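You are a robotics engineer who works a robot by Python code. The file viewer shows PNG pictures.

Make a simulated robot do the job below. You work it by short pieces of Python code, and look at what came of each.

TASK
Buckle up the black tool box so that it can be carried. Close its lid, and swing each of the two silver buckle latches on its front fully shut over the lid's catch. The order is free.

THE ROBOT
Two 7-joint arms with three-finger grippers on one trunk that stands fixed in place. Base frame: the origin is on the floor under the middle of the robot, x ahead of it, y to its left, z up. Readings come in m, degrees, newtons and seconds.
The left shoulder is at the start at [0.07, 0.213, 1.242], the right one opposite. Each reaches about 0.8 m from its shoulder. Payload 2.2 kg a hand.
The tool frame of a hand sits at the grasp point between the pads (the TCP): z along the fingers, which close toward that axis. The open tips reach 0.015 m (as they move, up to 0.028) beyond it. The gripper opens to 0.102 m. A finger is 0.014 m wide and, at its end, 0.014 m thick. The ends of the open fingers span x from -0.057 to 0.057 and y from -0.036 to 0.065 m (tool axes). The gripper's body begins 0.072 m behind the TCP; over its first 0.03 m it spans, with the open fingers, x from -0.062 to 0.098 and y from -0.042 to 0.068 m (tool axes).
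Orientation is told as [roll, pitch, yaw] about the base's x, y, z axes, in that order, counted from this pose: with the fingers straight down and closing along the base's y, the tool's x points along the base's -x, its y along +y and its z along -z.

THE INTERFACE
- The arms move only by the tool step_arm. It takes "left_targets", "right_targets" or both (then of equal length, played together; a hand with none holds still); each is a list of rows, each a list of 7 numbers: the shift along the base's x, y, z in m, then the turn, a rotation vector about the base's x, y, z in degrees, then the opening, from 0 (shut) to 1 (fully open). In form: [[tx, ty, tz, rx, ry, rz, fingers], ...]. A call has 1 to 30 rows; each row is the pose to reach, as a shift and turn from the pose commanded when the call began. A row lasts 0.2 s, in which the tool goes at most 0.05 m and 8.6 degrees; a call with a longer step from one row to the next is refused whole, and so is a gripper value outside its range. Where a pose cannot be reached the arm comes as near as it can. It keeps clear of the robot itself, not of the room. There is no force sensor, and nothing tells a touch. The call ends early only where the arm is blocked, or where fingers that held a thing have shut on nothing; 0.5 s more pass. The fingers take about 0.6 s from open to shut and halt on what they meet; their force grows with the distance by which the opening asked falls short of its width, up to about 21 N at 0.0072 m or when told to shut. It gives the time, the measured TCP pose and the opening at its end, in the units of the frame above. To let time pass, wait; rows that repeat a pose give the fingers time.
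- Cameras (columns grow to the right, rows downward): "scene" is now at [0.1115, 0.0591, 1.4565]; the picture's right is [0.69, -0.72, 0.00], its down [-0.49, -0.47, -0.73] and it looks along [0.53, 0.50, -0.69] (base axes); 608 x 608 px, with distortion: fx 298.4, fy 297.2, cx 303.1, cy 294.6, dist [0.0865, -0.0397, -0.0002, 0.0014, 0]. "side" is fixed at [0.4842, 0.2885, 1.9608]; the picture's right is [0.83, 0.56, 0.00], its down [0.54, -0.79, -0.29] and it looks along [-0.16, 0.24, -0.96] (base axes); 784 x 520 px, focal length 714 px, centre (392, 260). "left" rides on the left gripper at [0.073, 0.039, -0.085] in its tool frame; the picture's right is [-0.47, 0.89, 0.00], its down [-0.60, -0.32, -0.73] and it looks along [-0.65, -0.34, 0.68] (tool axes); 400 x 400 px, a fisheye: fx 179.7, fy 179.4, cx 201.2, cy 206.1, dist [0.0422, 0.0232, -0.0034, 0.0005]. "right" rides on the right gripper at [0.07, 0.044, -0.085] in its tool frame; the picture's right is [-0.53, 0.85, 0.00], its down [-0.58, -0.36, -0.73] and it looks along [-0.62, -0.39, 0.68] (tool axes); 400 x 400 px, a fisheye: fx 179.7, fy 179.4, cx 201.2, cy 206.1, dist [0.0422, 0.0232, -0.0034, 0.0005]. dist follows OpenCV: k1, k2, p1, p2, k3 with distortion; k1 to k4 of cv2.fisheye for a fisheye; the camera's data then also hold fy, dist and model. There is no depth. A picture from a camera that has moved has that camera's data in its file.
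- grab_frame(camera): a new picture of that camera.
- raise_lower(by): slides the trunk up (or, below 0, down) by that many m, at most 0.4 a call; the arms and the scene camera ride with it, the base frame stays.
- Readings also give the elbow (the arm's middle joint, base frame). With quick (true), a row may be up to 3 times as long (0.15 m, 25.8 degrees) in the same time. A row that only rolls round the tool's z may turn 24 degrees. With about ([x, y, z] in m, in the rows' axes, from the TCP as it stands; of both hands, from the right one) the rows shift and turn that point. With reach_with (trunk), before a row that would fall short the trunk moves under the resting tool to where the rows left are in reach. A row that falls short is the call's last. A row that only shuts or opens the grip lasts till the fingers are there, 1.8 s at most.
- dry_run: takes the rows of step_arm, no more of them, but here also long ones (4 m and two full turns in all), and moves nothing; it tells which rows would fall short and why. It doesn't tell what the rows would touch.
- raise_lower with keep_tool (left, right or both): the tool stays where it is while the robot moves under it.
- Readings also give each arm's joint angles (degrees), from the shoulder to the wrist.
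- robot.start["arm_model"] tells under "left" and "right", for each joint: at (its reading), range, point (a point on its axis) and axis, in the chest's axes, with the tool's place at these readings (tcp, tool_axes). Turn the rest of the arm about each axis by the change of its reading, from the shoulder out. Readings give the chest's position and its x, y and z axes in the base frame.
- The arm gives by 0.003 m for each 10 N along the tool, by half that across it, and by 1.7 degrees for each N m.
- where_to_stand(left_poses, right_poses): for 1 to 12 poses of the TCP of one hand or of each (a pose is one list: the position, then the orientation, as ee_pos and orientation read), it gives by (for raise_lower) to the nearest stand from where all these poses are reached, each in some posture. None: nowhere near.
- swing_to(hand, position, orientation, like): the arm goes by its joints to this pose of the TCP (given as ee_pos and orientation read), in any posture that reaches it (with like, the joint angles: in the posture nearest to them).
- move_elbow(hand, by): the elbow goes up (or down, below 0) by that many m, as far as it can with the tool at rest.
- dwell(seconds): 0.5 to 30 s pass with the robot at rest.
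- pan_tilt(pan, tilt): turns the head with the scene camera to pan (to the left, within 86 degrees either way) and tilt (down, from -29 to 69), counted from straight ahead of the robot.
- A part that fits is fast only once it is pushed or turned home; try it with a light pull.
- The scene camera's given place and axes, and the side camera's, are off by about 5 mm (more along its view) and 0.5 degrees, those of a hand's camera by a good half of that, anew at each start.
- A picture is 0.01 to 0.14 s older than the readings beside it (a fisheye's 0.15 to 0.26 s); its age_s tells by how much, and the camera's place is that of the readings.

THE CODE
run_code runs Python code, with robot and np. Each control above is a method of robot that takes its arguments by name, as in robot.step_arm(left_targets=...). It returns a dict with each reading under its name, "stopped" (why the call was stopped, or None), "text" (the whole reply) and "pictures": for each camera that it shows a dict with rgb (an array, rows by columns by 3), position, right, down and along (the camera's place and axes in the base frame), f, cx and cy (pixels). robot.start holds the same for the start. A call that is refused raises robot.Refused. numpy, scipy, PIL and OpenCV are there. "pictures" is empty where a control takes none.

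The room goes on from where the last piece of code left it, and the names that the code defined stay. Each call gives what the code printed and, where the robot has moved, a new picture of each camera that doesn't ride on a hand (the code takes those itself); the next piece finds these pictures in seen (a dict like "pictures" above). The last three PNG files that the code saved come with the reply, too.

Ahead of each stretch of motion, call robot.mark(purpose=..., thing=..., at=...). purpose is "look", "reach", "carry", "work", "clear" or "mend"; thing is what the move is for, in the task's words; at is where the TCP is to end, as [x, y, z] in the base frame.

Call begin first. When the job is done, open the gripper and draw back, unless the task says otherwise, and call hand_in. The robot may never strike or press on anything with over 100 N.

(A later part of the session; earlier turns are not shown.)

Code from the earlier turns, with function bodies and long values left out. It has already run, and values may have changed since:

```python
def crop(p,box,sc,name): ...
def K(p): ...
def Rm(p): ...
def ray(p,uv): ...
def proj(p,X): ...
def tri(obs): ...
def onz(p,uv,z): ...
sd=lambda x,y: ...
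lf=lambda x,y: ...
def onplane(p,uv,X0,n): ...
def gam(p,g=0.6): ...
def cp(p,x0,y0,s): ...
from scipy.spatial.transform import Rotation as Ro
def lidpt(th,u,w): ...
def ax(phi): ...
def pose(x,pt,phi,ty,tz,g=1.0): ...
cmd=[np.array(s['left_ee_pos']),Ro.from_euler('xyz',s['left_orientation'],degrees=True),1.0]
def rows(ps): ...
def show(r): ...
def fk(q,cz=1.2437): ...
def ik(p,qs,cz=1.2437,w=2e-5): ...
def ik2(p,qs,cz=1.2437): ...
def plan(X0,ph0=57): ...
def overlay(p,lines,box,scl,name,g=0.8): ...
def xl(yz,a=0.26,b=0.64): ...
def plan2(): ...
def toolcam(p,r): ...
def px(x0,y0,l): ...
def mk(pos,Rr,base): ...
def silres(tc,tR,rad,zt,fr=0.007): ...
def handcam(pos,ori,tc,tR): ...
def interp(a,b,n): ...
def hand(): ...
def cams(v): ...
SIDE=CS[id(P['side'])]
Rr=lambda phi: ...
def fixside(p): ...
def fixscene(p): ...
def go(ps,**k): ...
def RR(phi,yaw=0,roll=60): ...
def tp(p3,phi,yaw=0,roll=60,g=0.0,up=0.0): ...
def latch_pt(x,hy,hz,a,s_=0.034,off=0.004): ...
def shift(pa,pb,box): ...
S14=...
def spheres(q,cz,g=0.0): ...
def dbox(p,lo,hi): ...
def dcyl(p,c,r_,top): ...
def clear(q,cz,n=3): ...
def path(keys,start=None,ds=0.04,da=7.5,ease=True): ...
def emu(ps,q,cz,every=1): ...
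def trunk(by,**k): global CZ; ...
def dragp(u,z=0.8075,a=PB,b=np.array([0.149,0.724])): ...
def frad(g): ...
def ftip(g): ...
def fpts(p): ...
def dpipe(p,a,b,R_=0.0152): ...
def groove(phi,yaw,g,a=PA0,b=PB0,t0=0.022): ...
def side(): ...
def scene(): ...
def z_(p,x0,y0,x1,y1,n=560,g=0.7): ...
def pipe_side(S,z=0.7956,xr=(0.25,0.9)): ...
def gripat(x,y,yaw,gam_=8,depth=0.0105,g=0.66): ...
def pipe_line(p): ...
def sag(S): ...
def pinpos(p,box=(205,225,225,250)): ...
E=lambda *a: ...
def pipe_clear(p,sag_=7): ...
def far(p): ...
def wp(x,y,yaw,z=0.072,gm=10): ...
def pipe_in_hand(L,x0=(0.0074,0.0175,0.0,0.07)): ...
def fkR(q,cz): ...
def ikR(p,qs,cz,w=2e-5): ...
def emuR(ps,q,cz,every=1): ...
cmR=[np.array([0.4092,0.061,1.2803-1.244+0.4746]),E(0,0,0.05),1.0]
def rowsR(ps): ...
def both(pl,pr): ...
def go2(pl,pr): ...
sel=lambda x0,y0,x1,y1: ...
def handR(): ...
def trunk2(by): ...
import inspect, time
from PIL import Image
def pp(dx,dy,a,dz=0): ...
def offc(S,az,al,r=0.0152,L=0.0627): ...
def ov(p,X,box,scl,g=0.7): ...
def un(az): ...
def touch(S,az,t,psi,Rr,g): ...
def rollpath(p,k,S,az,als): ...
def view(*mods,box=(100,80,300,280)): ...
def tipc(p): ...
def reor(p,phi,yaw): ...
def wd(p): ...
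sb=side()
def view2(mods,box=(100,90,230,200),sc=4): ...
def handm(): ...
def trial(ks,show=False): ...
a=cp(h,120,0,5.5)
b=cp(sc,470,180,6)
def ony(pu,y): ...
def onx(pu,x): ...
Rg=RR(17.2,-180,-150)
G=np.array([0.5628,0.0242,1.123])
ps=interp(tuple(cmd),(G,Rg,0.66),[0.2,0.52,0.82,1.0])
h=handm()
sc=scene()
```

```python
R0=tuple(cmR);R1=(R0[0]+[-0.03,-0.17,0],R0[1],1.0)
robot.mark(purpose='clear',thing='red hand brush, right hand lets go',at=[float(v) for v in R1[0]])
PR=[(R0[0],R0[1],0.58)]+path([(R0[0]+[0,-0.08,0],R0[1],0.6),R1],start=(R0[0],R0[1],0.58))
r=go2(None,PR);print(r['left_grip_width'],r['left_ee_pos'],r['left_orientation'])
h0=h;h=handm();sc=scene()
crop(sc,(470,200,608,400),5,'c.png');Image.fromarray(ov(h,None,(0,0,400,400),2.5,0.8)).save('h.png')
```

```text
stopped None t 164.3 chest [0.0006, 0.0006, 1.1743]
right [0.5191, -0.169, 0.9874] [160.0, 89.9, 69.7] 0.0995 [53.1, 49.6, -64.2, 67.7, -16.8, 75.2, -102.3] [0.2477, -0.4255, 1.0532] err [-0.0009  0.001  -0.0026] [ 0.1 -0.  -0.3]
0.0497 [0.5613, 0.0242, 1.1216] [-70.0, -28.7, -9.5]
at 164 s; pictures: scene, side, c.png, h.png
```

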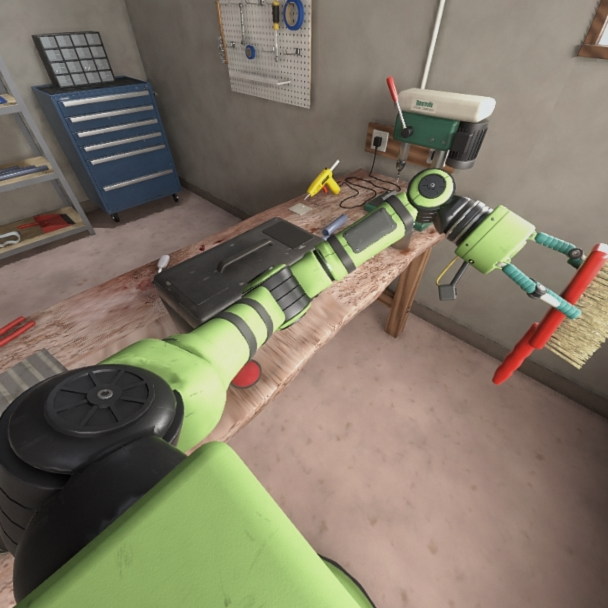

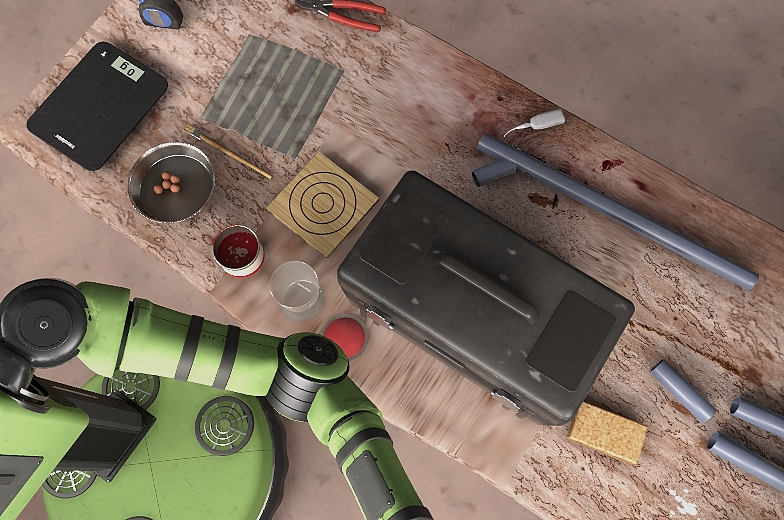

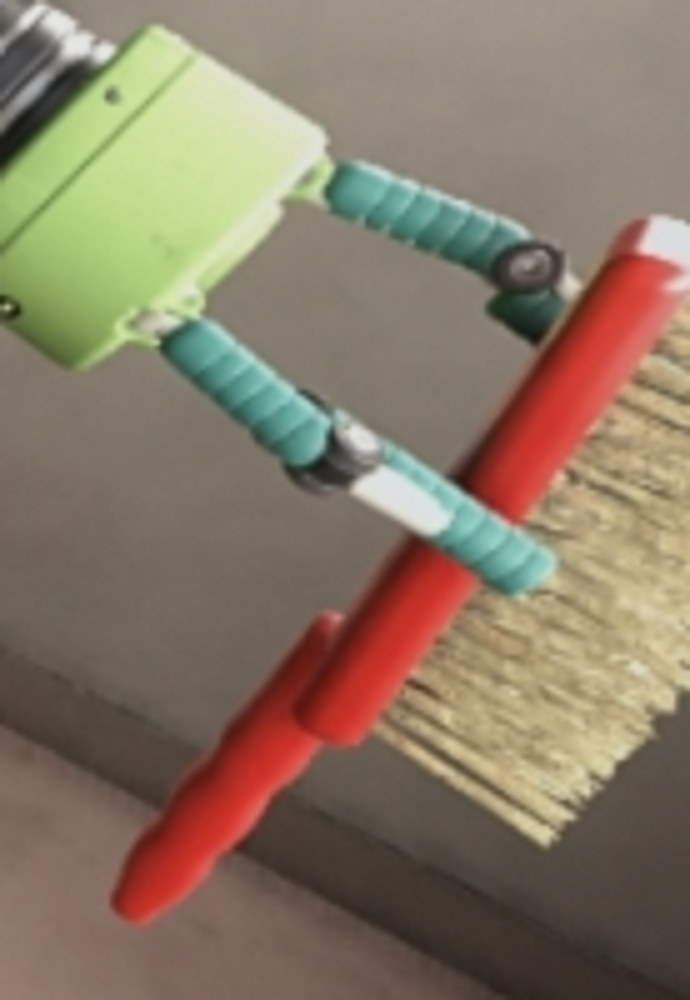

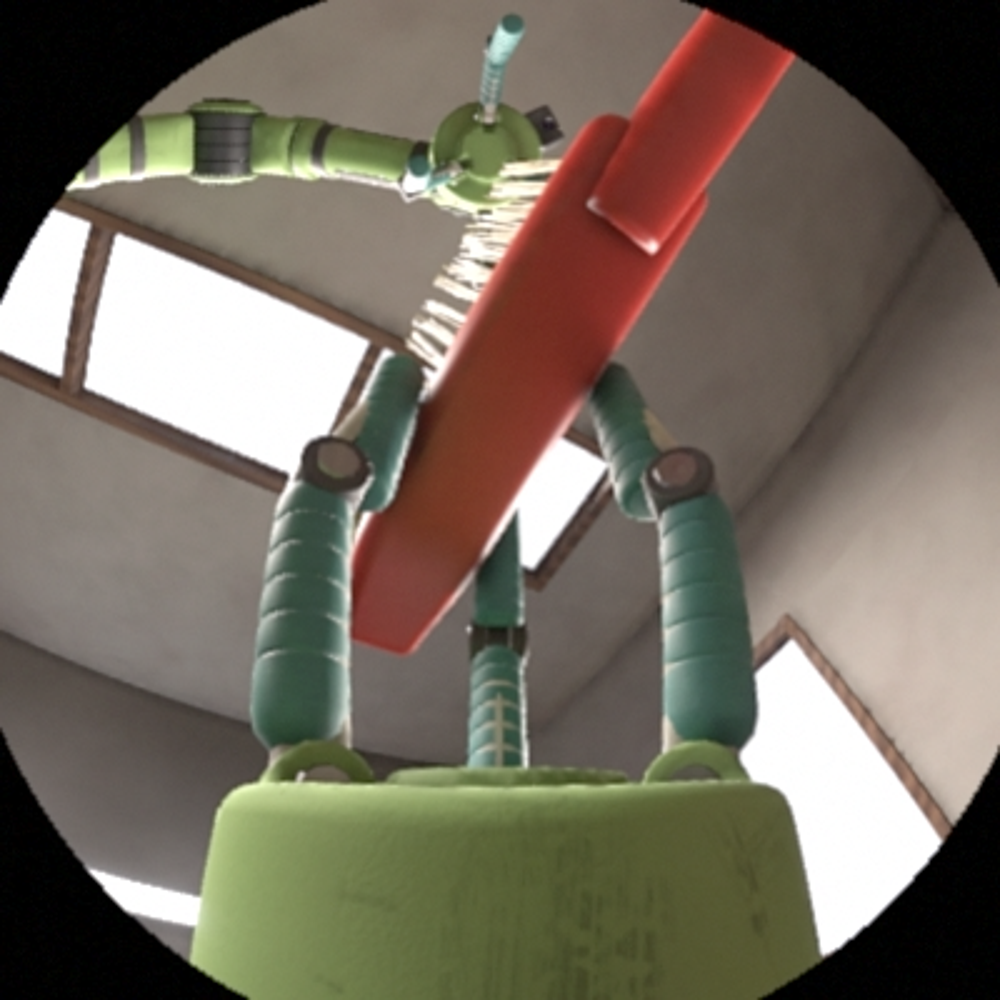

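```python
O=np.array([0.555,0.0253,1.189]);bx_=np.array([-0.003,-0.049,-0.999]);bx_/=np.linalg.norm(bx_);bz_=np.array([0,1.,0]);bz_-=bx_*(bz_@bx_);bz_/=np.linalg.norm(bz_)
RB=Ro.from_matrix(np.c_[bx_,np.cross(bz_,bx_),bz_])
tB=RB.inv().apply(G-O);rB=RB.inv()*Rg
def bpose(o,az,lean,g=0.0,pitch=0):
    Rb=Ro.from_euler('z',az,degrees=True)*Ro.from_euler('y',pitch,degrees=True)*Ro.from_euler('x',lean,degrees=True);return (np.array(o)+Rb.apply(tB),Rb*rB,g)
BP=np.array([(x,y,z) for x in (0,0.153) for y in (-0.02,0.02) for z in (0,-0.06)]+[(0.275,0,0.005)])
def bpts(p): Rb=p[1]*rB.inv();return p[0]+Rb.apply(BP-tB)
fin=bpose((0.612,0.414,0.841),2,3);print(fin[0],wd(fin))
hv=(fin[0]+[0,-0.002,0.014],fin[1],0.0)
m=interp(tuple(cmd),hv,[0.55])[0]
PL=path([(np.array([0.625,0.19,1.00]),m[1],0.0),(fin[0]+[-0.004,-0.05,0.055],interp(tuple(cmd),hv,[0.96])[0][1],0.0),hv],ds=0.04,da=7.5);print(len(PL))
q=emu(PL,r['left_joint angles'],CZ,2)
for p in PL[-8:]:X=bpts(p);print(X.min(0).round(3),X.max(0).round(3))
emu([fin],q,CZ)
print(robot.dry_run(left_targets=rows(PL+[fin]))['text'][:500])
X=bpts(bpose((0.616,0.421,0.840),2,0))
Image.fromarray(np.hstack([ov(SIDE,X,(480,380,720,520),4)])).save('c.png')
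```

```text
[0.67819342 0.40820773 0.84271198] 0.5797761381571062
19
0 [0.566 0.032 1.116] [ 64.  25. -37.  73. 112. -79.   3.] 0.0 [0.33 0.33 1.07] [(0.119, 'elbow', 'box'), (0.126, 'upper', 'box')]
2 [0.58  0.064 1.091] [ 71.  24. -40.  60. 109. -90. -14.] 0.0 [0.35 0.32 1.1 ] [(0.143, 'elbow', 'box'), (0.15, 'upper', 'box')]
4 [0.593 0.098 1.064] [ 76.  22. -45.  48. 104. -98. -31.] 0.0 [0.35 0.31 1.13] [(0.169, 'elbow', 'box'), (0.176, 'upper', 'box')]
6 [0.606 0.136 1.037] [  81.   20.  -50.   37.   97. -102.  -50.] 0.0 [0.36 0.3  1.15] [(0.193, 'elbow', 'box'), (0.2, 'upper', 'box')]
8 [0.62  0.176 1.01 ] [  84.   19.  -56.   30.   90. -101.  -68.] 0.0 [0.36 0.29 1.16] [(0.17, 'cam', 'box'), (0.207, 'elbow', 'box')]
10 [0.635 0.218 0.982] [ 84.  20. -61.  28.  84. -97. -82.] 0.0 [0.36 0.29 1.16] [(0.143, 'cam', 'box'), (0.196, 'body', 'box')]
12 [0.652 0.265 0.956] [ 83.  23. -65.  30.  78. -90. -93.] 0.0 [0.36 0.31 1.15] [(0.121, 'cam', 'box'), (0.156, 'body', 'box')]
14 [0.666 0.316 0.926] [  79.   28.  -68.   36.   73.  -81. -103.] 0.0 [0.35 0.33 1.13] [(0.098, 'cam', 'box'), (0.109, 'body', 'box')]
16 [0.676 0.371 0.887] [  75.   33.  -70.   39.   69.  -70. -112.] 0.0 [0.33 0.35 1.11] [(0.053, 'body', 'box'), (0.065, 'cam', 'box')]
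18 [0.678 0.406 0.857] [  73.   31.  -69.   28.   70.  -62. -122.] 0.0 [0.33 0.35 1.1 ] [(0.02, 'body', 'box'), (0.043, 'cam', 'box')]
[0.557 0.186 0.871] [0.818 0.313 0.998]
[0.566 0.217 0.863] [0.837 0.33  0.979]
[0.577 0.25  0.855] [0.854 0.347 0.958]
[0.587 0.284 0.847] [0.868 0.362 0.937]
[0.598 0.32  0.837] [0.878 0.381 0.913]
[0.606 0.355 0.822] [0.884 0.406 0.888]
[0.61  0.38  0.804] [0.886 0.429 0.868]
[0.611 0.392 0.794] [0.887 0.44  0.86 ]
0 [0.678 0.408 0.843] [  72.   29.  -68.   23.   71.  -60. -126.] 0.0 [0.34 0.33 1.1 ] [(0.018, 'body', 'box'), (0.041, 'cam', 'box')]
every row is in reach
at 164 s; pictures: scene, side, c.png
```

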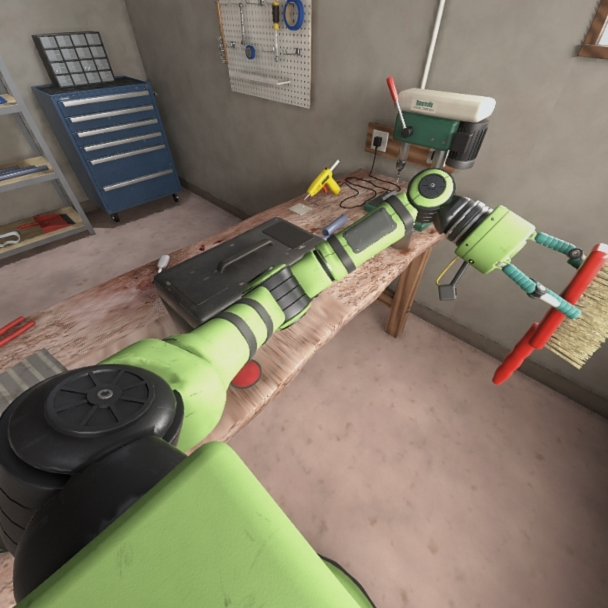

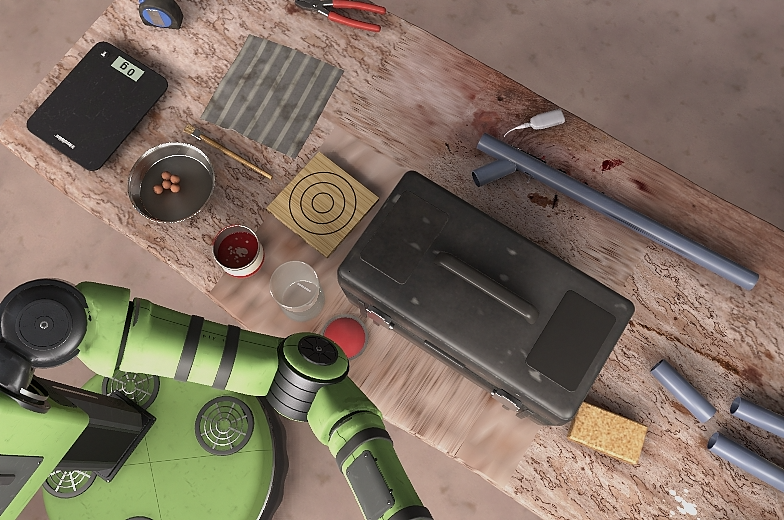

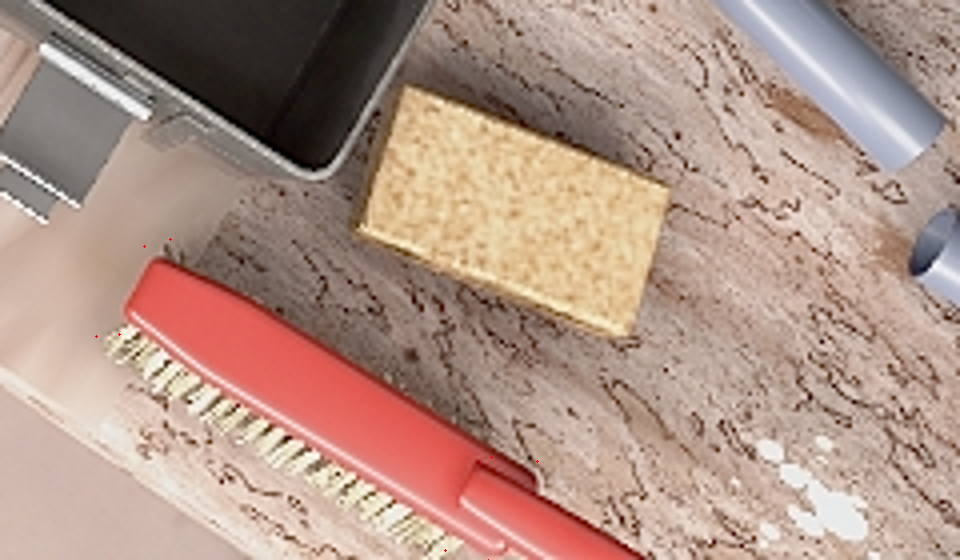

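```python
fin=bpose((0.609,0.415,0.841),2,2.5)
hv=(fin[0]+[0,-0.002,0.014],fin[1],0.0)
m=interp(tuple(cmd),hv,[0.55])[0]
PL=path([(np.array([0.615,0.19,1.00]),m[1],0.0),(fin[0]+[-0.004,-0.05,0.055],interp(tuple(cmd),hv,[0.96])[0][1],0.0),hv],ds=0.04,da=7.5)
d=robot.dry_run(left_targets=rows(PL+[fin]))['text'];print(d[:300])
if d.startswith('every row'):
    robot.mark(purpose='mend',thing='red hand brush, carry it back to its place on the bench',at=[float(v) for v in fin[0]])
    r=go2(PL,None)
    h0=h;h=handm();sc=scene();s=side()
    X=bpts((np.array(r['left_ee_pos']),E(*r['left_orientation']),0));print(X.round(3))
    Image.fromarray(np.hstack([ov(p,None,(0,0,400,400),2.2,0.8) for p in (h0,h)])).save('h.png')
    Image.fromarray(np.hstack([ov(s,X,(460,380,720,520),4),ov(sc,X,(290,220,430,332),5)])).save('c.png')
```

```text
every row is in reach
stopped None t 169.3 chest [0.0009, 0.0009, 1.1746]
left [0.6748, 0.4043, 0.8548] [16.3, 11.6, -117.0] 0.0491 [71.3, 32.0, -66.2, 30.4, 68.8, -63.2, -121.9] [0.3307, 0.3508, 1.0994] err [-0.0004 -0.0029 -0.002 ] [-0.4  0.2 -0.1]
[[0.609 0.39  0.852]
 [0.609 0.392 0.792]
 [0.608 0.43  0.854]
 [0.608 0.432 0.794]
 [0.762 0.395 0.852]
 [0.762 0.397 0.792]
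 [0.761 0.435 0.853]
 [0.761 0.437 0.793]
 [0.883 0.419 0.857]]
at 169 s; pictures: scene, side, h.png, c.png
```

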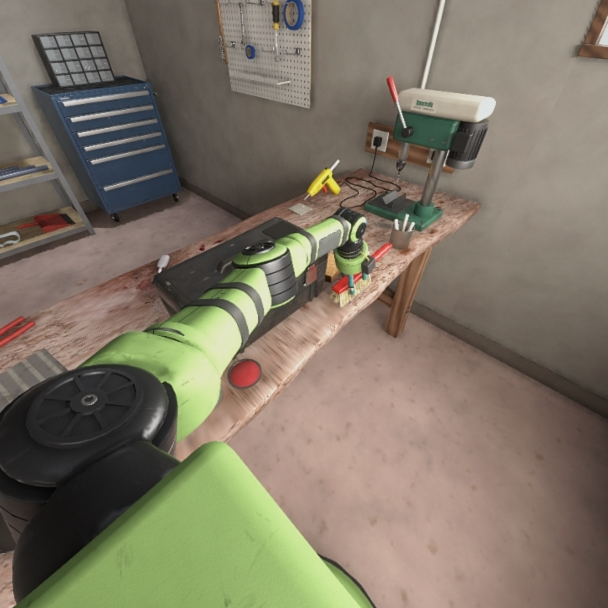

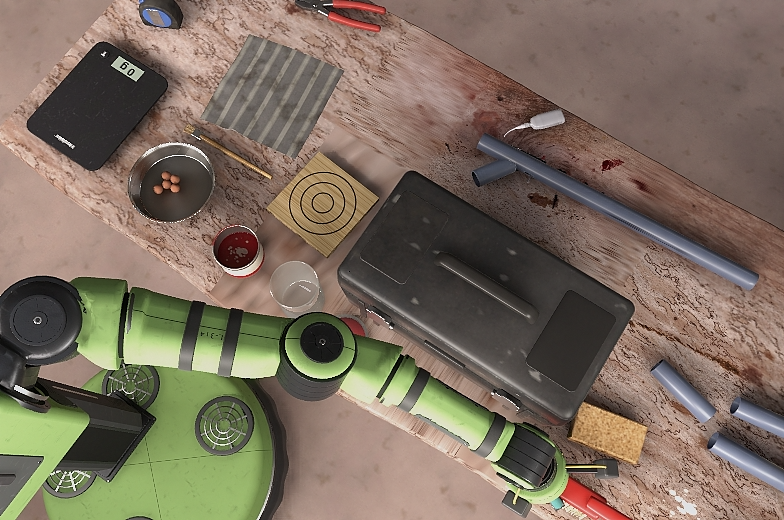

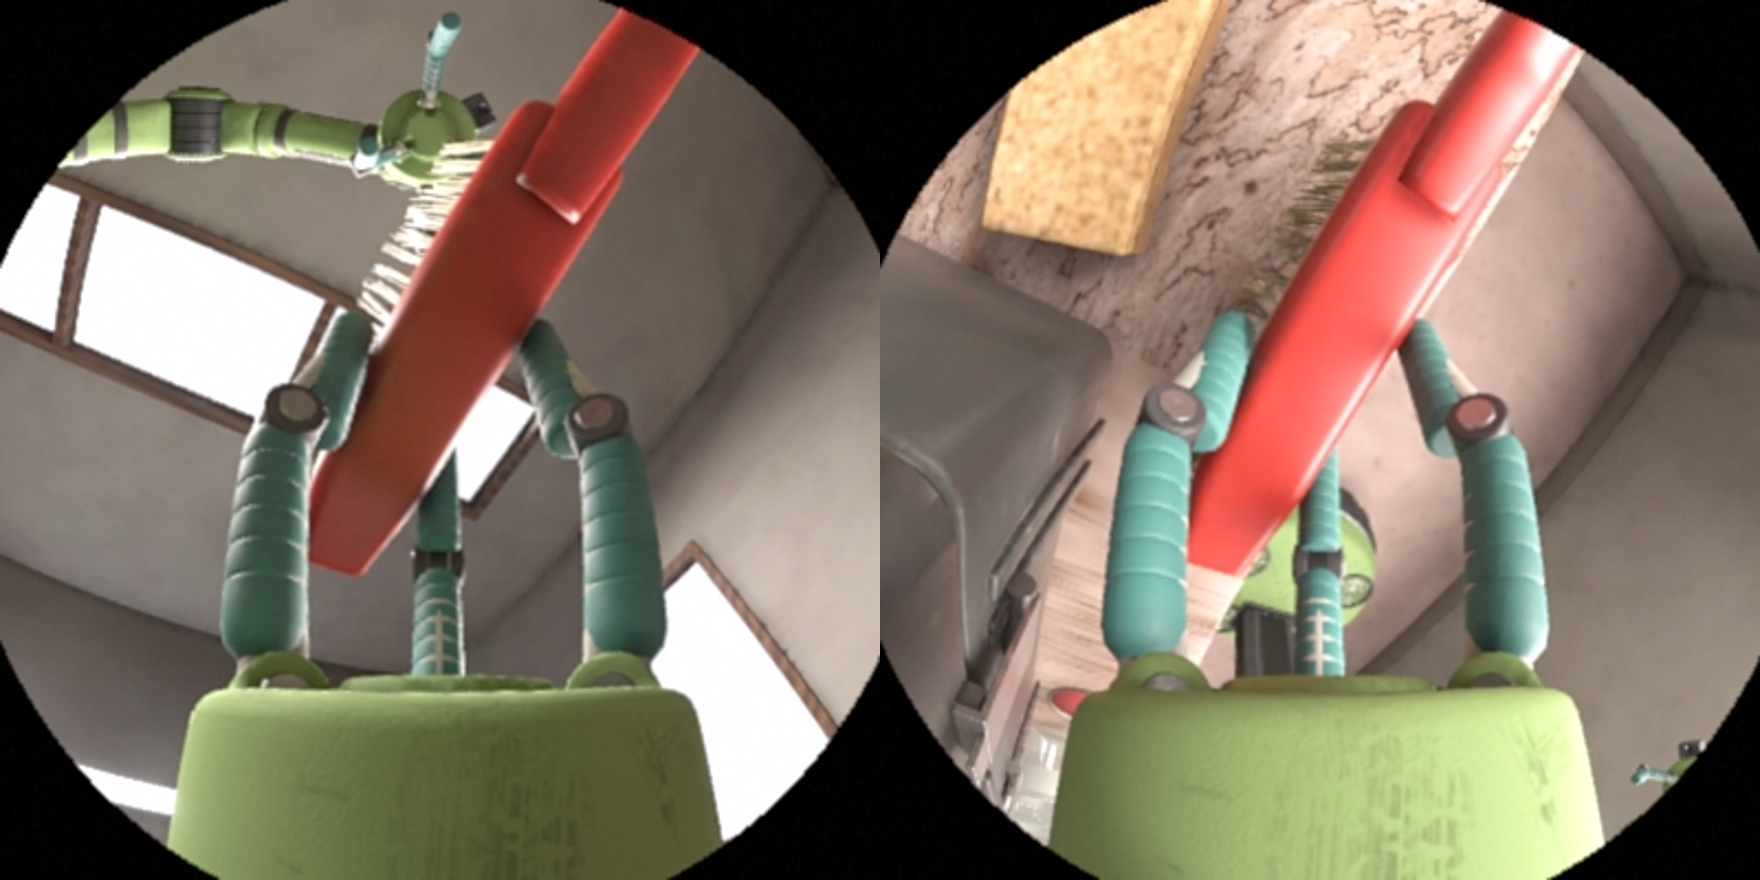

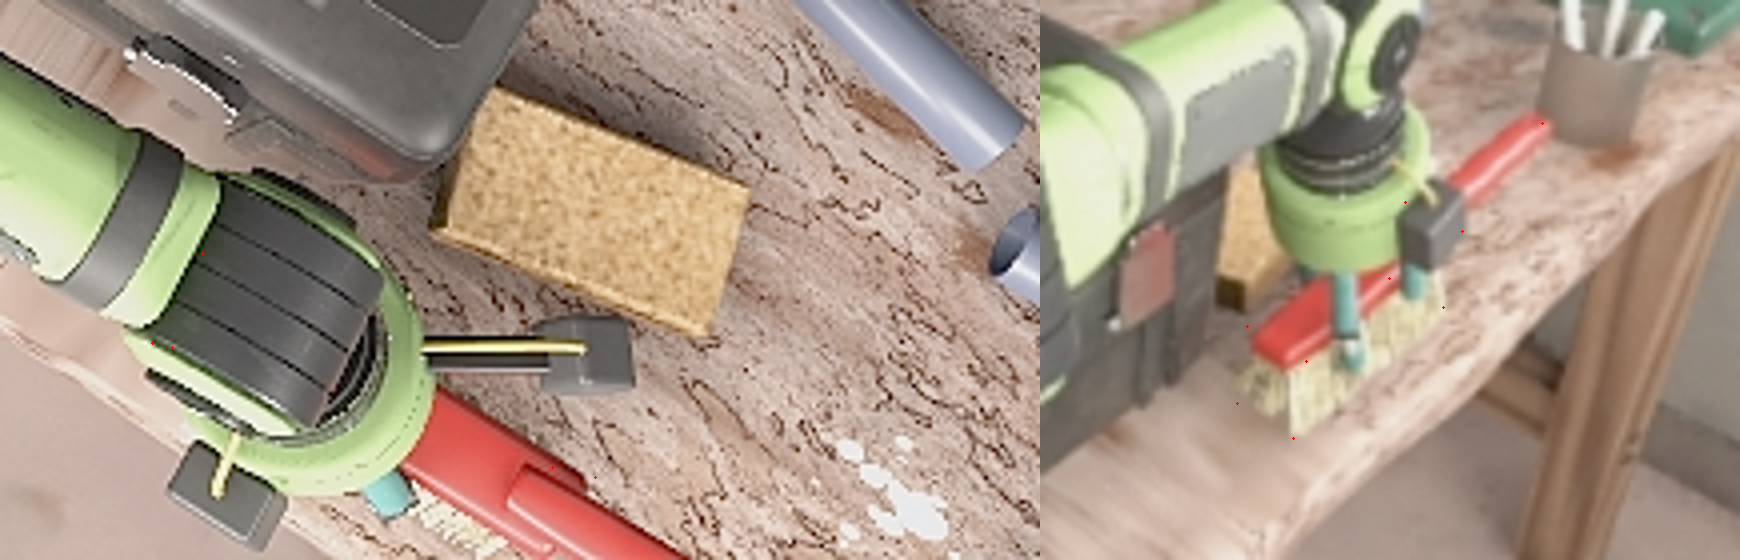

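```python
fin=bpose((0.6095,0.4185,0.8405),2,1.5);print(wd(fin));emu([fin],r['left_joint angles'],CZ)
r=go2(interp(tuple(cmd),fin,[0.45,0.82,1.0]),None)
h0=h;h=handm();sc=scene();s=side()
X=bpts((np.array(r['left_ee_pos']),E(*r['left_orientation']),0));print(X[:,2].min())
Image.fromarray(np.hstack([ov(p,None,(100,0,330,200),3.8,0.8) for p in (h0,h)])).save('h.png')
Image.fromarray(np.hstack([ov(s,None,(460,380,720,520),4),ov(sc,None,(290,220,430,332),5)])).save('c.png')
```

```text
0.5804889433385517
0 [0.676 0.413 0.842] [  72.   29.  -65.   21.   71.  -61. -128.] 0.0 [0.34 0.33 1.1 ] [(0.011, 'body', 'box'), (0.034, 'neck', 'box')]
stopped None t 171.1 chest [0.0008, -0.0007, 1.1746]
left [0.6755, 0.4133, 0.8424] [16.8, 11.2, -117.0] 0.0497 [71.9, 27.7, -64.5, 19.3, 70.7, -60.3, -129.4] [0.3375, 0.331, 1.1014] err [-0.0002  0.0005 -0.    ] [ 0.  -0.  -0.2]
0.7799231718149375
at 171 s; pictures: scene, side, h.png, c.png
```

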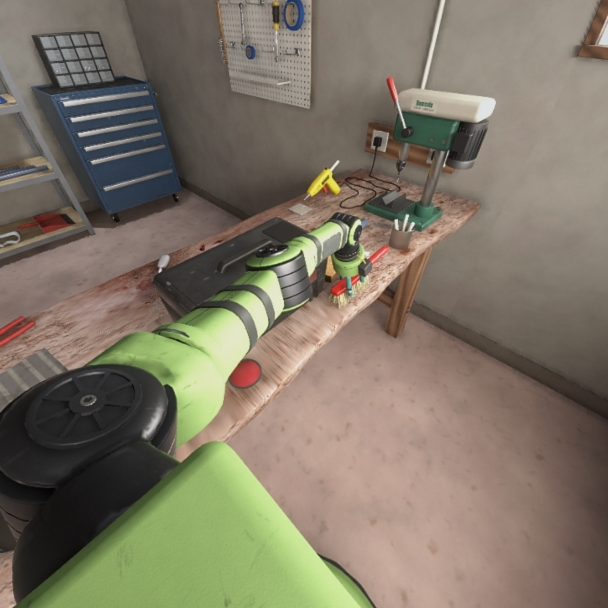

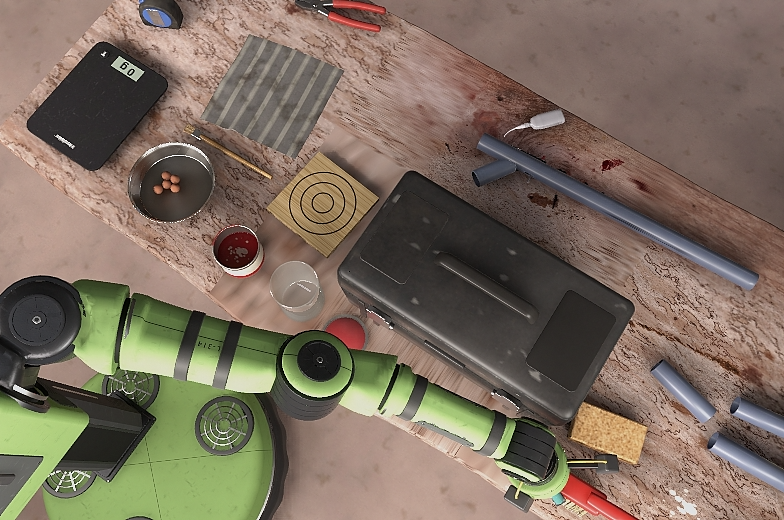

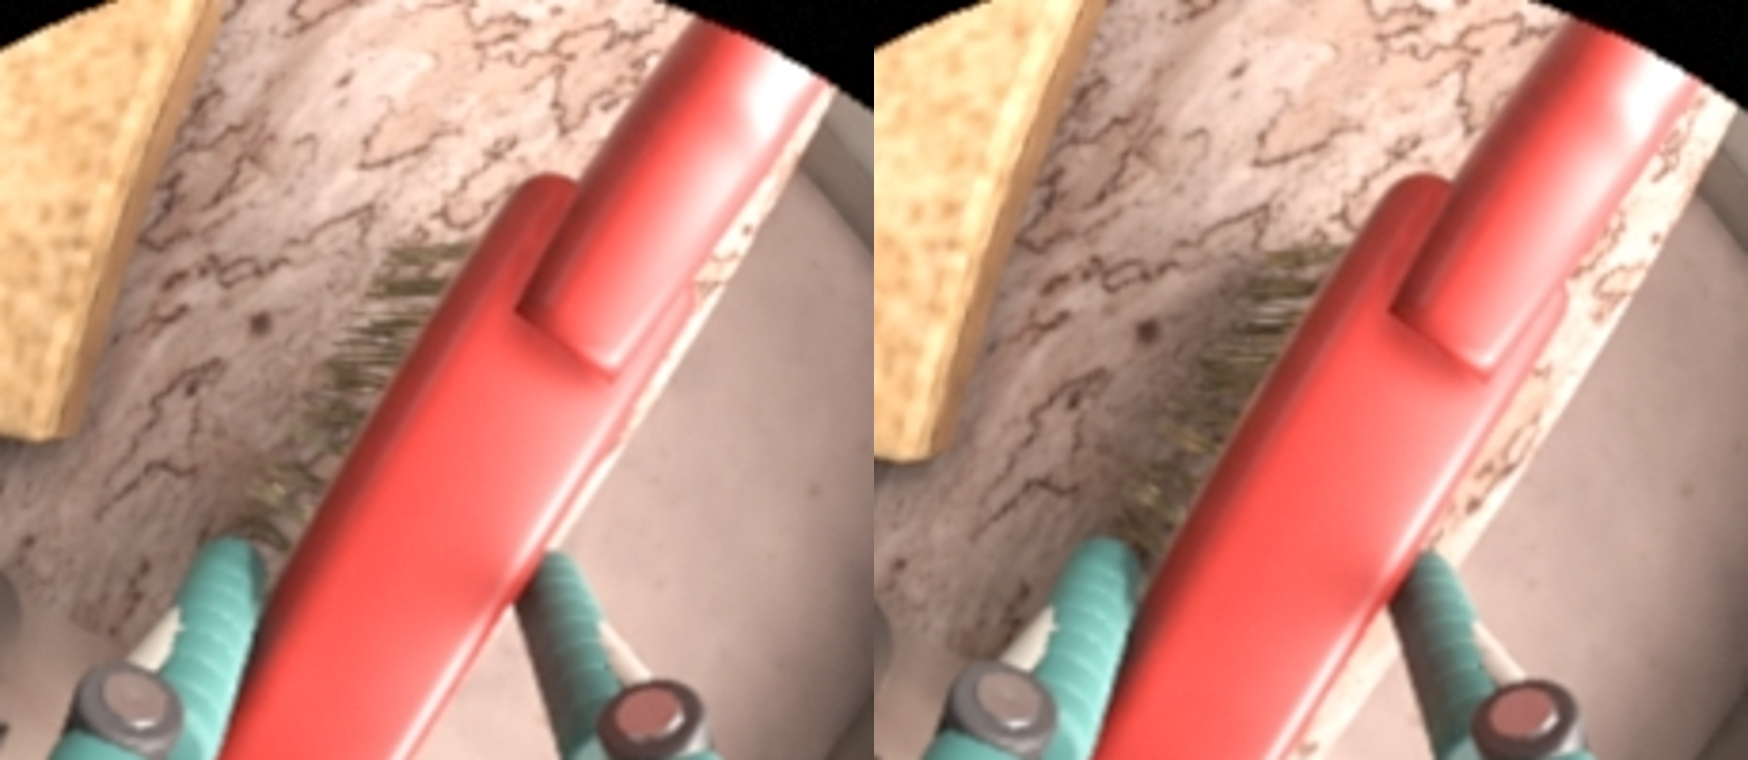

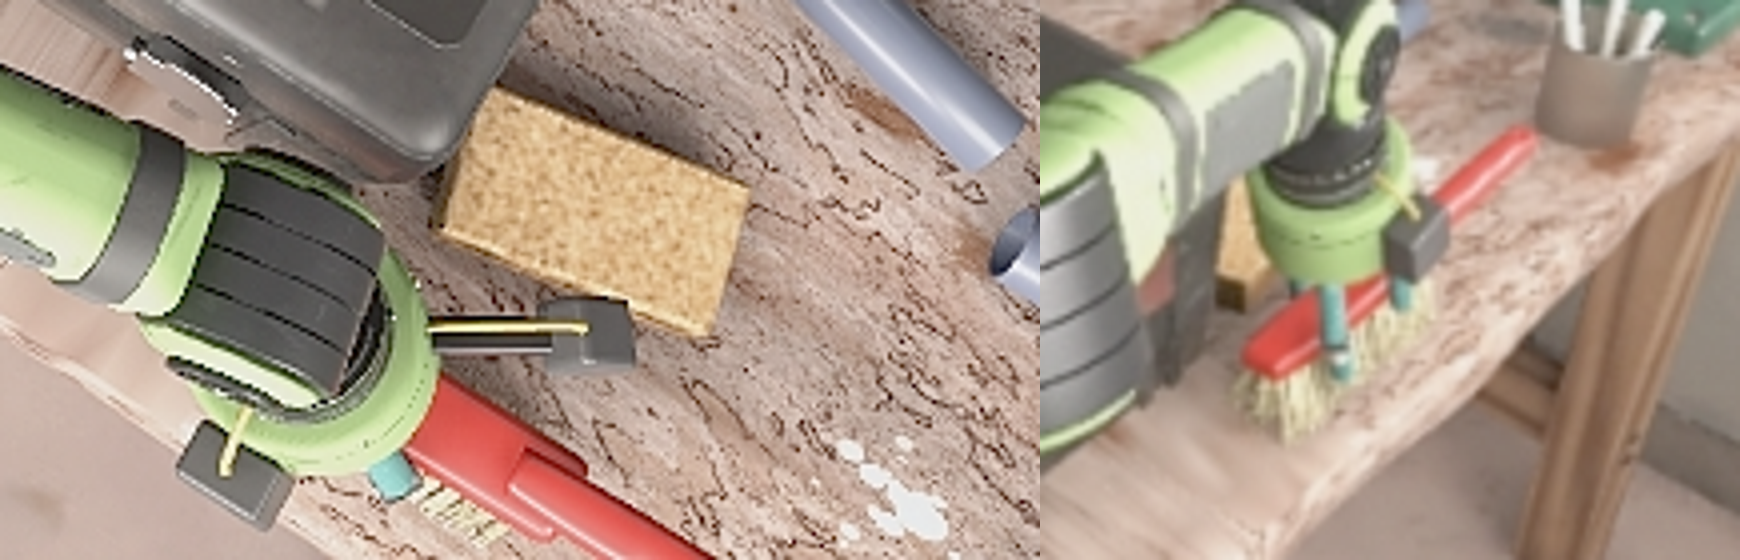

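```python
c0=tuple(cmd)
end=(np.array([0.55,0.17,1.02]),c0[1],1.0)
robot.mark(purpose='clear',thing='red hand brush, let go and draw back',at=[float(v) for v in end[0]])
r=go2([(c0[0],c0[1],0.66)],None)
h0=h;h=handm();sc=scene();s=side()
Image.fromarray(np.hstack([ov(p,None,(0,0,400,400),2.2,0.8) for p in (h0,h)])).save('h.png')
Image.fromarray(np.hstack([ov(s,None,(460,380,720,520),4),ov(sc,None,(290,220,430,332),5)])).save('c.png')
PL=path([(c0[0]+[-0.002,-0.002,0.05],c0[1],0.66),(c0[0]+[-0.025,-0.07,0.105],c0[1],0.7),end])
emu(PL,r['left_joint angles'],CZ)
print(robot.dry_run(left_targets=rows(PL))['text'][:300])
```

```text
stopped None t 171.9 chest [0.0012, -0.0006, 1.1746]
left [0.6751, 0.4131, 0.8419] [16.8, 10.8, -117.0] 0.065 [72.3, 26.9, -64.1, 17.4, 71.1, -60.4, -130.7] [0.3379, 0.3286, 1.1008] err [-0.0006  0.0003 -0.0005] [-0.3  0.1 -0.2]
0 [0.675 0.412 0.863] [  72.   32.  -65.   29.   70.  -64. -124.] 0.0 [0.33 0.35 1.1 ] [(0.011, 'body', 'box'), (0.04, 'cam', 'box')]
1 [0.673 0.409 0.899] [  74.   36.  -66.   38.   69.  -69. -119.] 0.0 [0.32 0.37 1.11] [(0.02, 'body', 'box'), (0.057, 'cam', 'box')]
2 [0.665 0.384 0.924] [  74.   40.  -66.   51.   67.  -73. -110.] 0.0 [0.31 0.39 1.12] [(0.055, 'body', 'box'), (0.077, 'cam', 'box')]
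3 [0.655 0.354 0.941] [  75.   42.  -66.   61.   66.  -77. -102.] 0.0 [0.31 0.39 1.12] [(0.089, 'body', 'box'), (0.101, 'cam', 'box')]
4 [0.642 0.324 0.958] [ 75.  43. -67.  69.  65. -81. -95.] 0.0 [0.3  0.4  1.12] [(0.117, 'elbow', 'box'), (0.124, 'body', 'box')]
5 [0.628 0.294 0.975] [ 76.  43. -67.  77.  65. -85. -89.] 0.0 [0.3  0.4  1.13] [(0.12, 'elbow', 'box'), (0.127, 'upper', 'box')]
6 [0.612 0.264 0.989] [ 77.  43. -66.  84.  65. -88. -83.] 0.0 [0.31 0.4  1.13] [(0.123, 'elbow', 'box'), (0.13, 'upper', 'box')]
7 [0.594 0.235 1.001] [ 78.  42. -66.  90.  65. -92. -76.] 0.0 [0.31 0.4  1.13] [(0.127, 'elbow', 'box'), (0.134, 'upper', 'box')]
8 [0.575 0.205 1.012] [ 78.  41. -66.  95.  66. -95. -70.] 0.0 [0.31 0.39 1.14] [(0.131, 'elbow', 'box'), (0.138, 'upper', 'box')]
9 [0.559 0.182 1.018] [ 79.  39. -66.  99.  66. -98. -65.] 0.0 [0.32 0.38 1.14] [(0.135, 'elbow', 'box'), (0.142, 'upper', 'box')]
10 [0.55 0.17 1.02] [ 79.  38. -66. 101.  66. -99. -62.] 0.0 [0.32 0.38 1.14] [(0.137, 'elbow', 'box'), (0.144, 'upper', 'box')]
every row is in reach
at 172 s; pictures: scene, side, h.png, c.png
```

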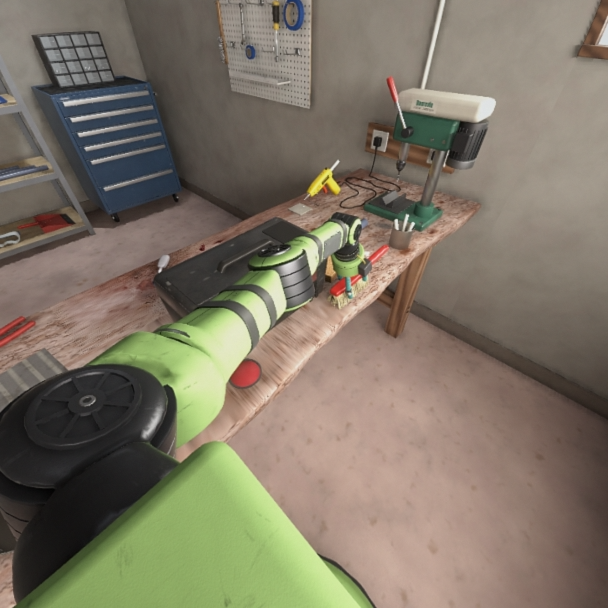

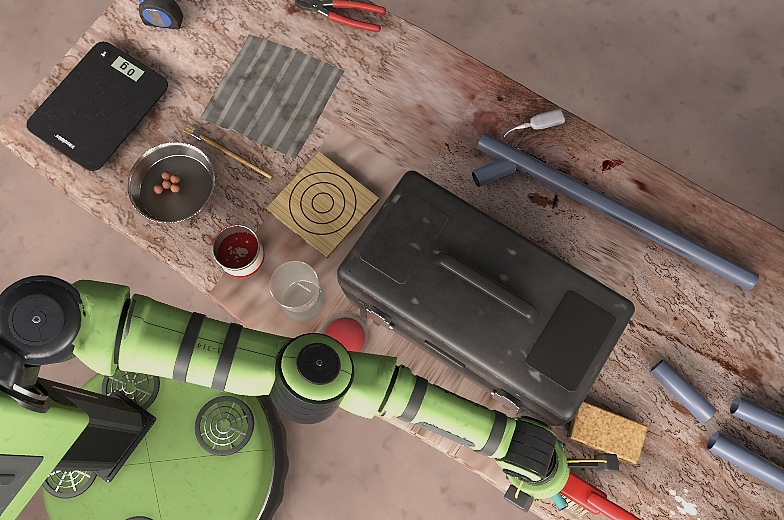

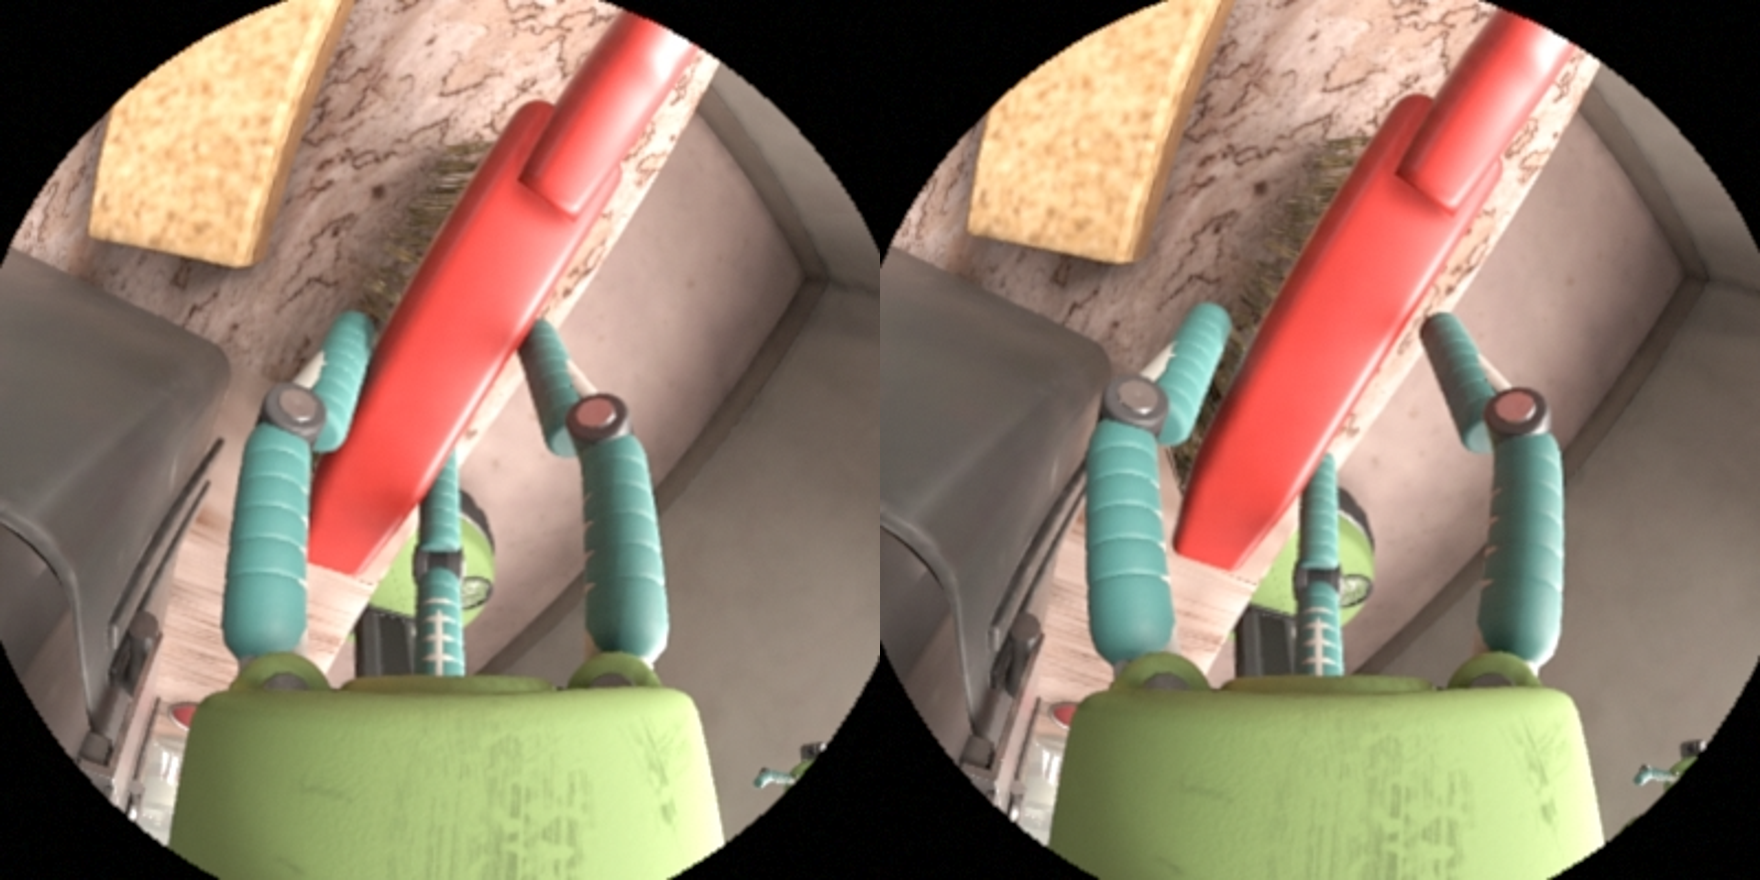

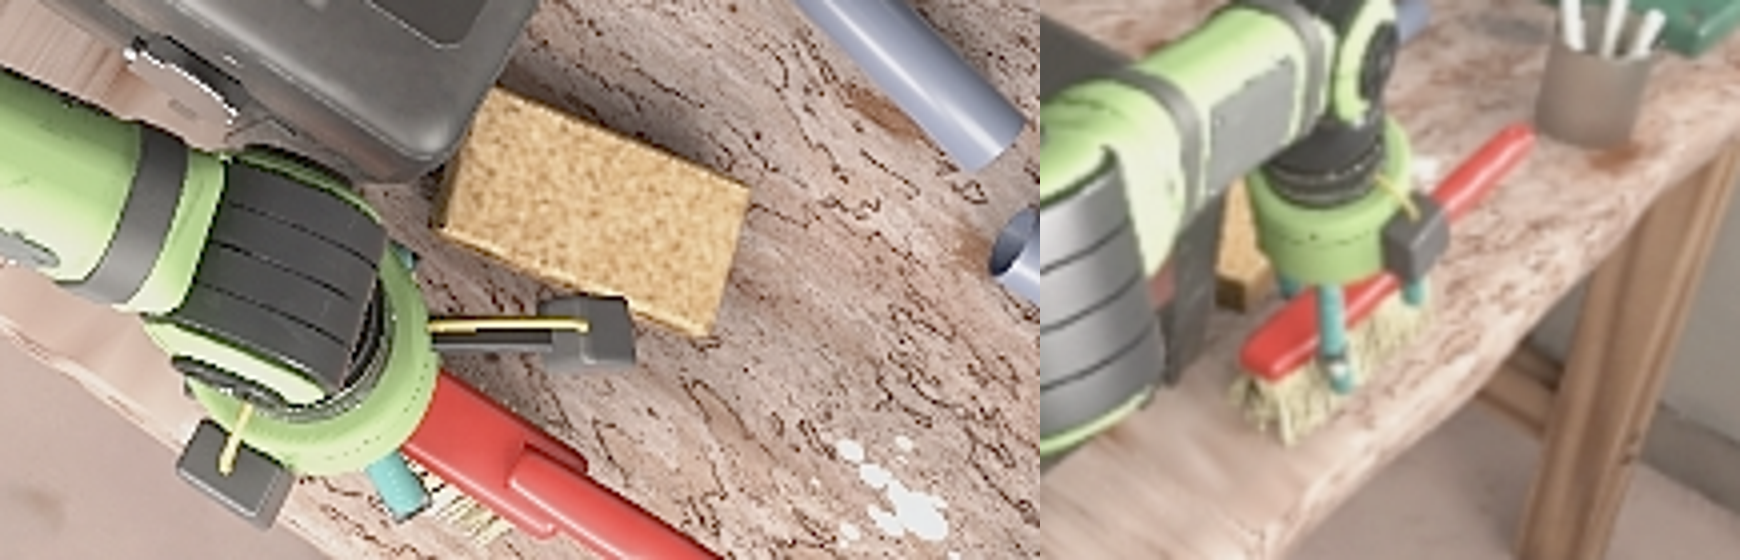

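```python
PL=path([(c0[0]+[-0.002,-0.0015,0.04],c0[1],0.66),(c0[0]+[-0.004,-0.008,0.07],c0[1],0.66),(c0[0]+[-0.025,-0.07,0.115],c0[1],0.7),end],ds=0.036)
r=go2(PL,None)
time.sleep(1.0)
h=handm();sc=scene();s=side();hr=handR()
print(shift(sb,s,(430,245,545,325)),pipe_side(s,xr=(0.42,0.9)))
Image.fromarray(np.hstack([SIDE['rgb'],s['rgb']])).save('a.png')
Image.fromarray(np.hstack([ov(p,None,(0,0,400,400),2.2,0.9) for p in (h,hr)])).save('h.png')
Image.fromarray(np.vstack([np.hstack([ov(p,None,(480,380,720,520),3.5) for p in (SIDE,s)]),np.hstack([ov(p,None,(320,290,560,430),3.5) for p in (S14,s)])])).save('c.png')
```

```text
stopped None t 174.8 chest [0.0011, -0.0007, 1.1749]
left [0.5485, 0.1685, 1.0204] [17.0, 11.0, -116.7] 0.0985 [80.4, 38.9, -68.6, 101.5, 67.1, -97.7, -61.7] [0.3194, 0.3807, 1.1445] err [-0.0015 -0.0015  0.0004] [-0.3 -0.1  0. ]
(array([0., 0., 0.]), np.float32(0.99725044)) (array([0.04993484, 0.83733972]), array([0.42086917, 0.81516934]))
at 175 s; pictures: scene, side, a.png, h.png, c.png
```

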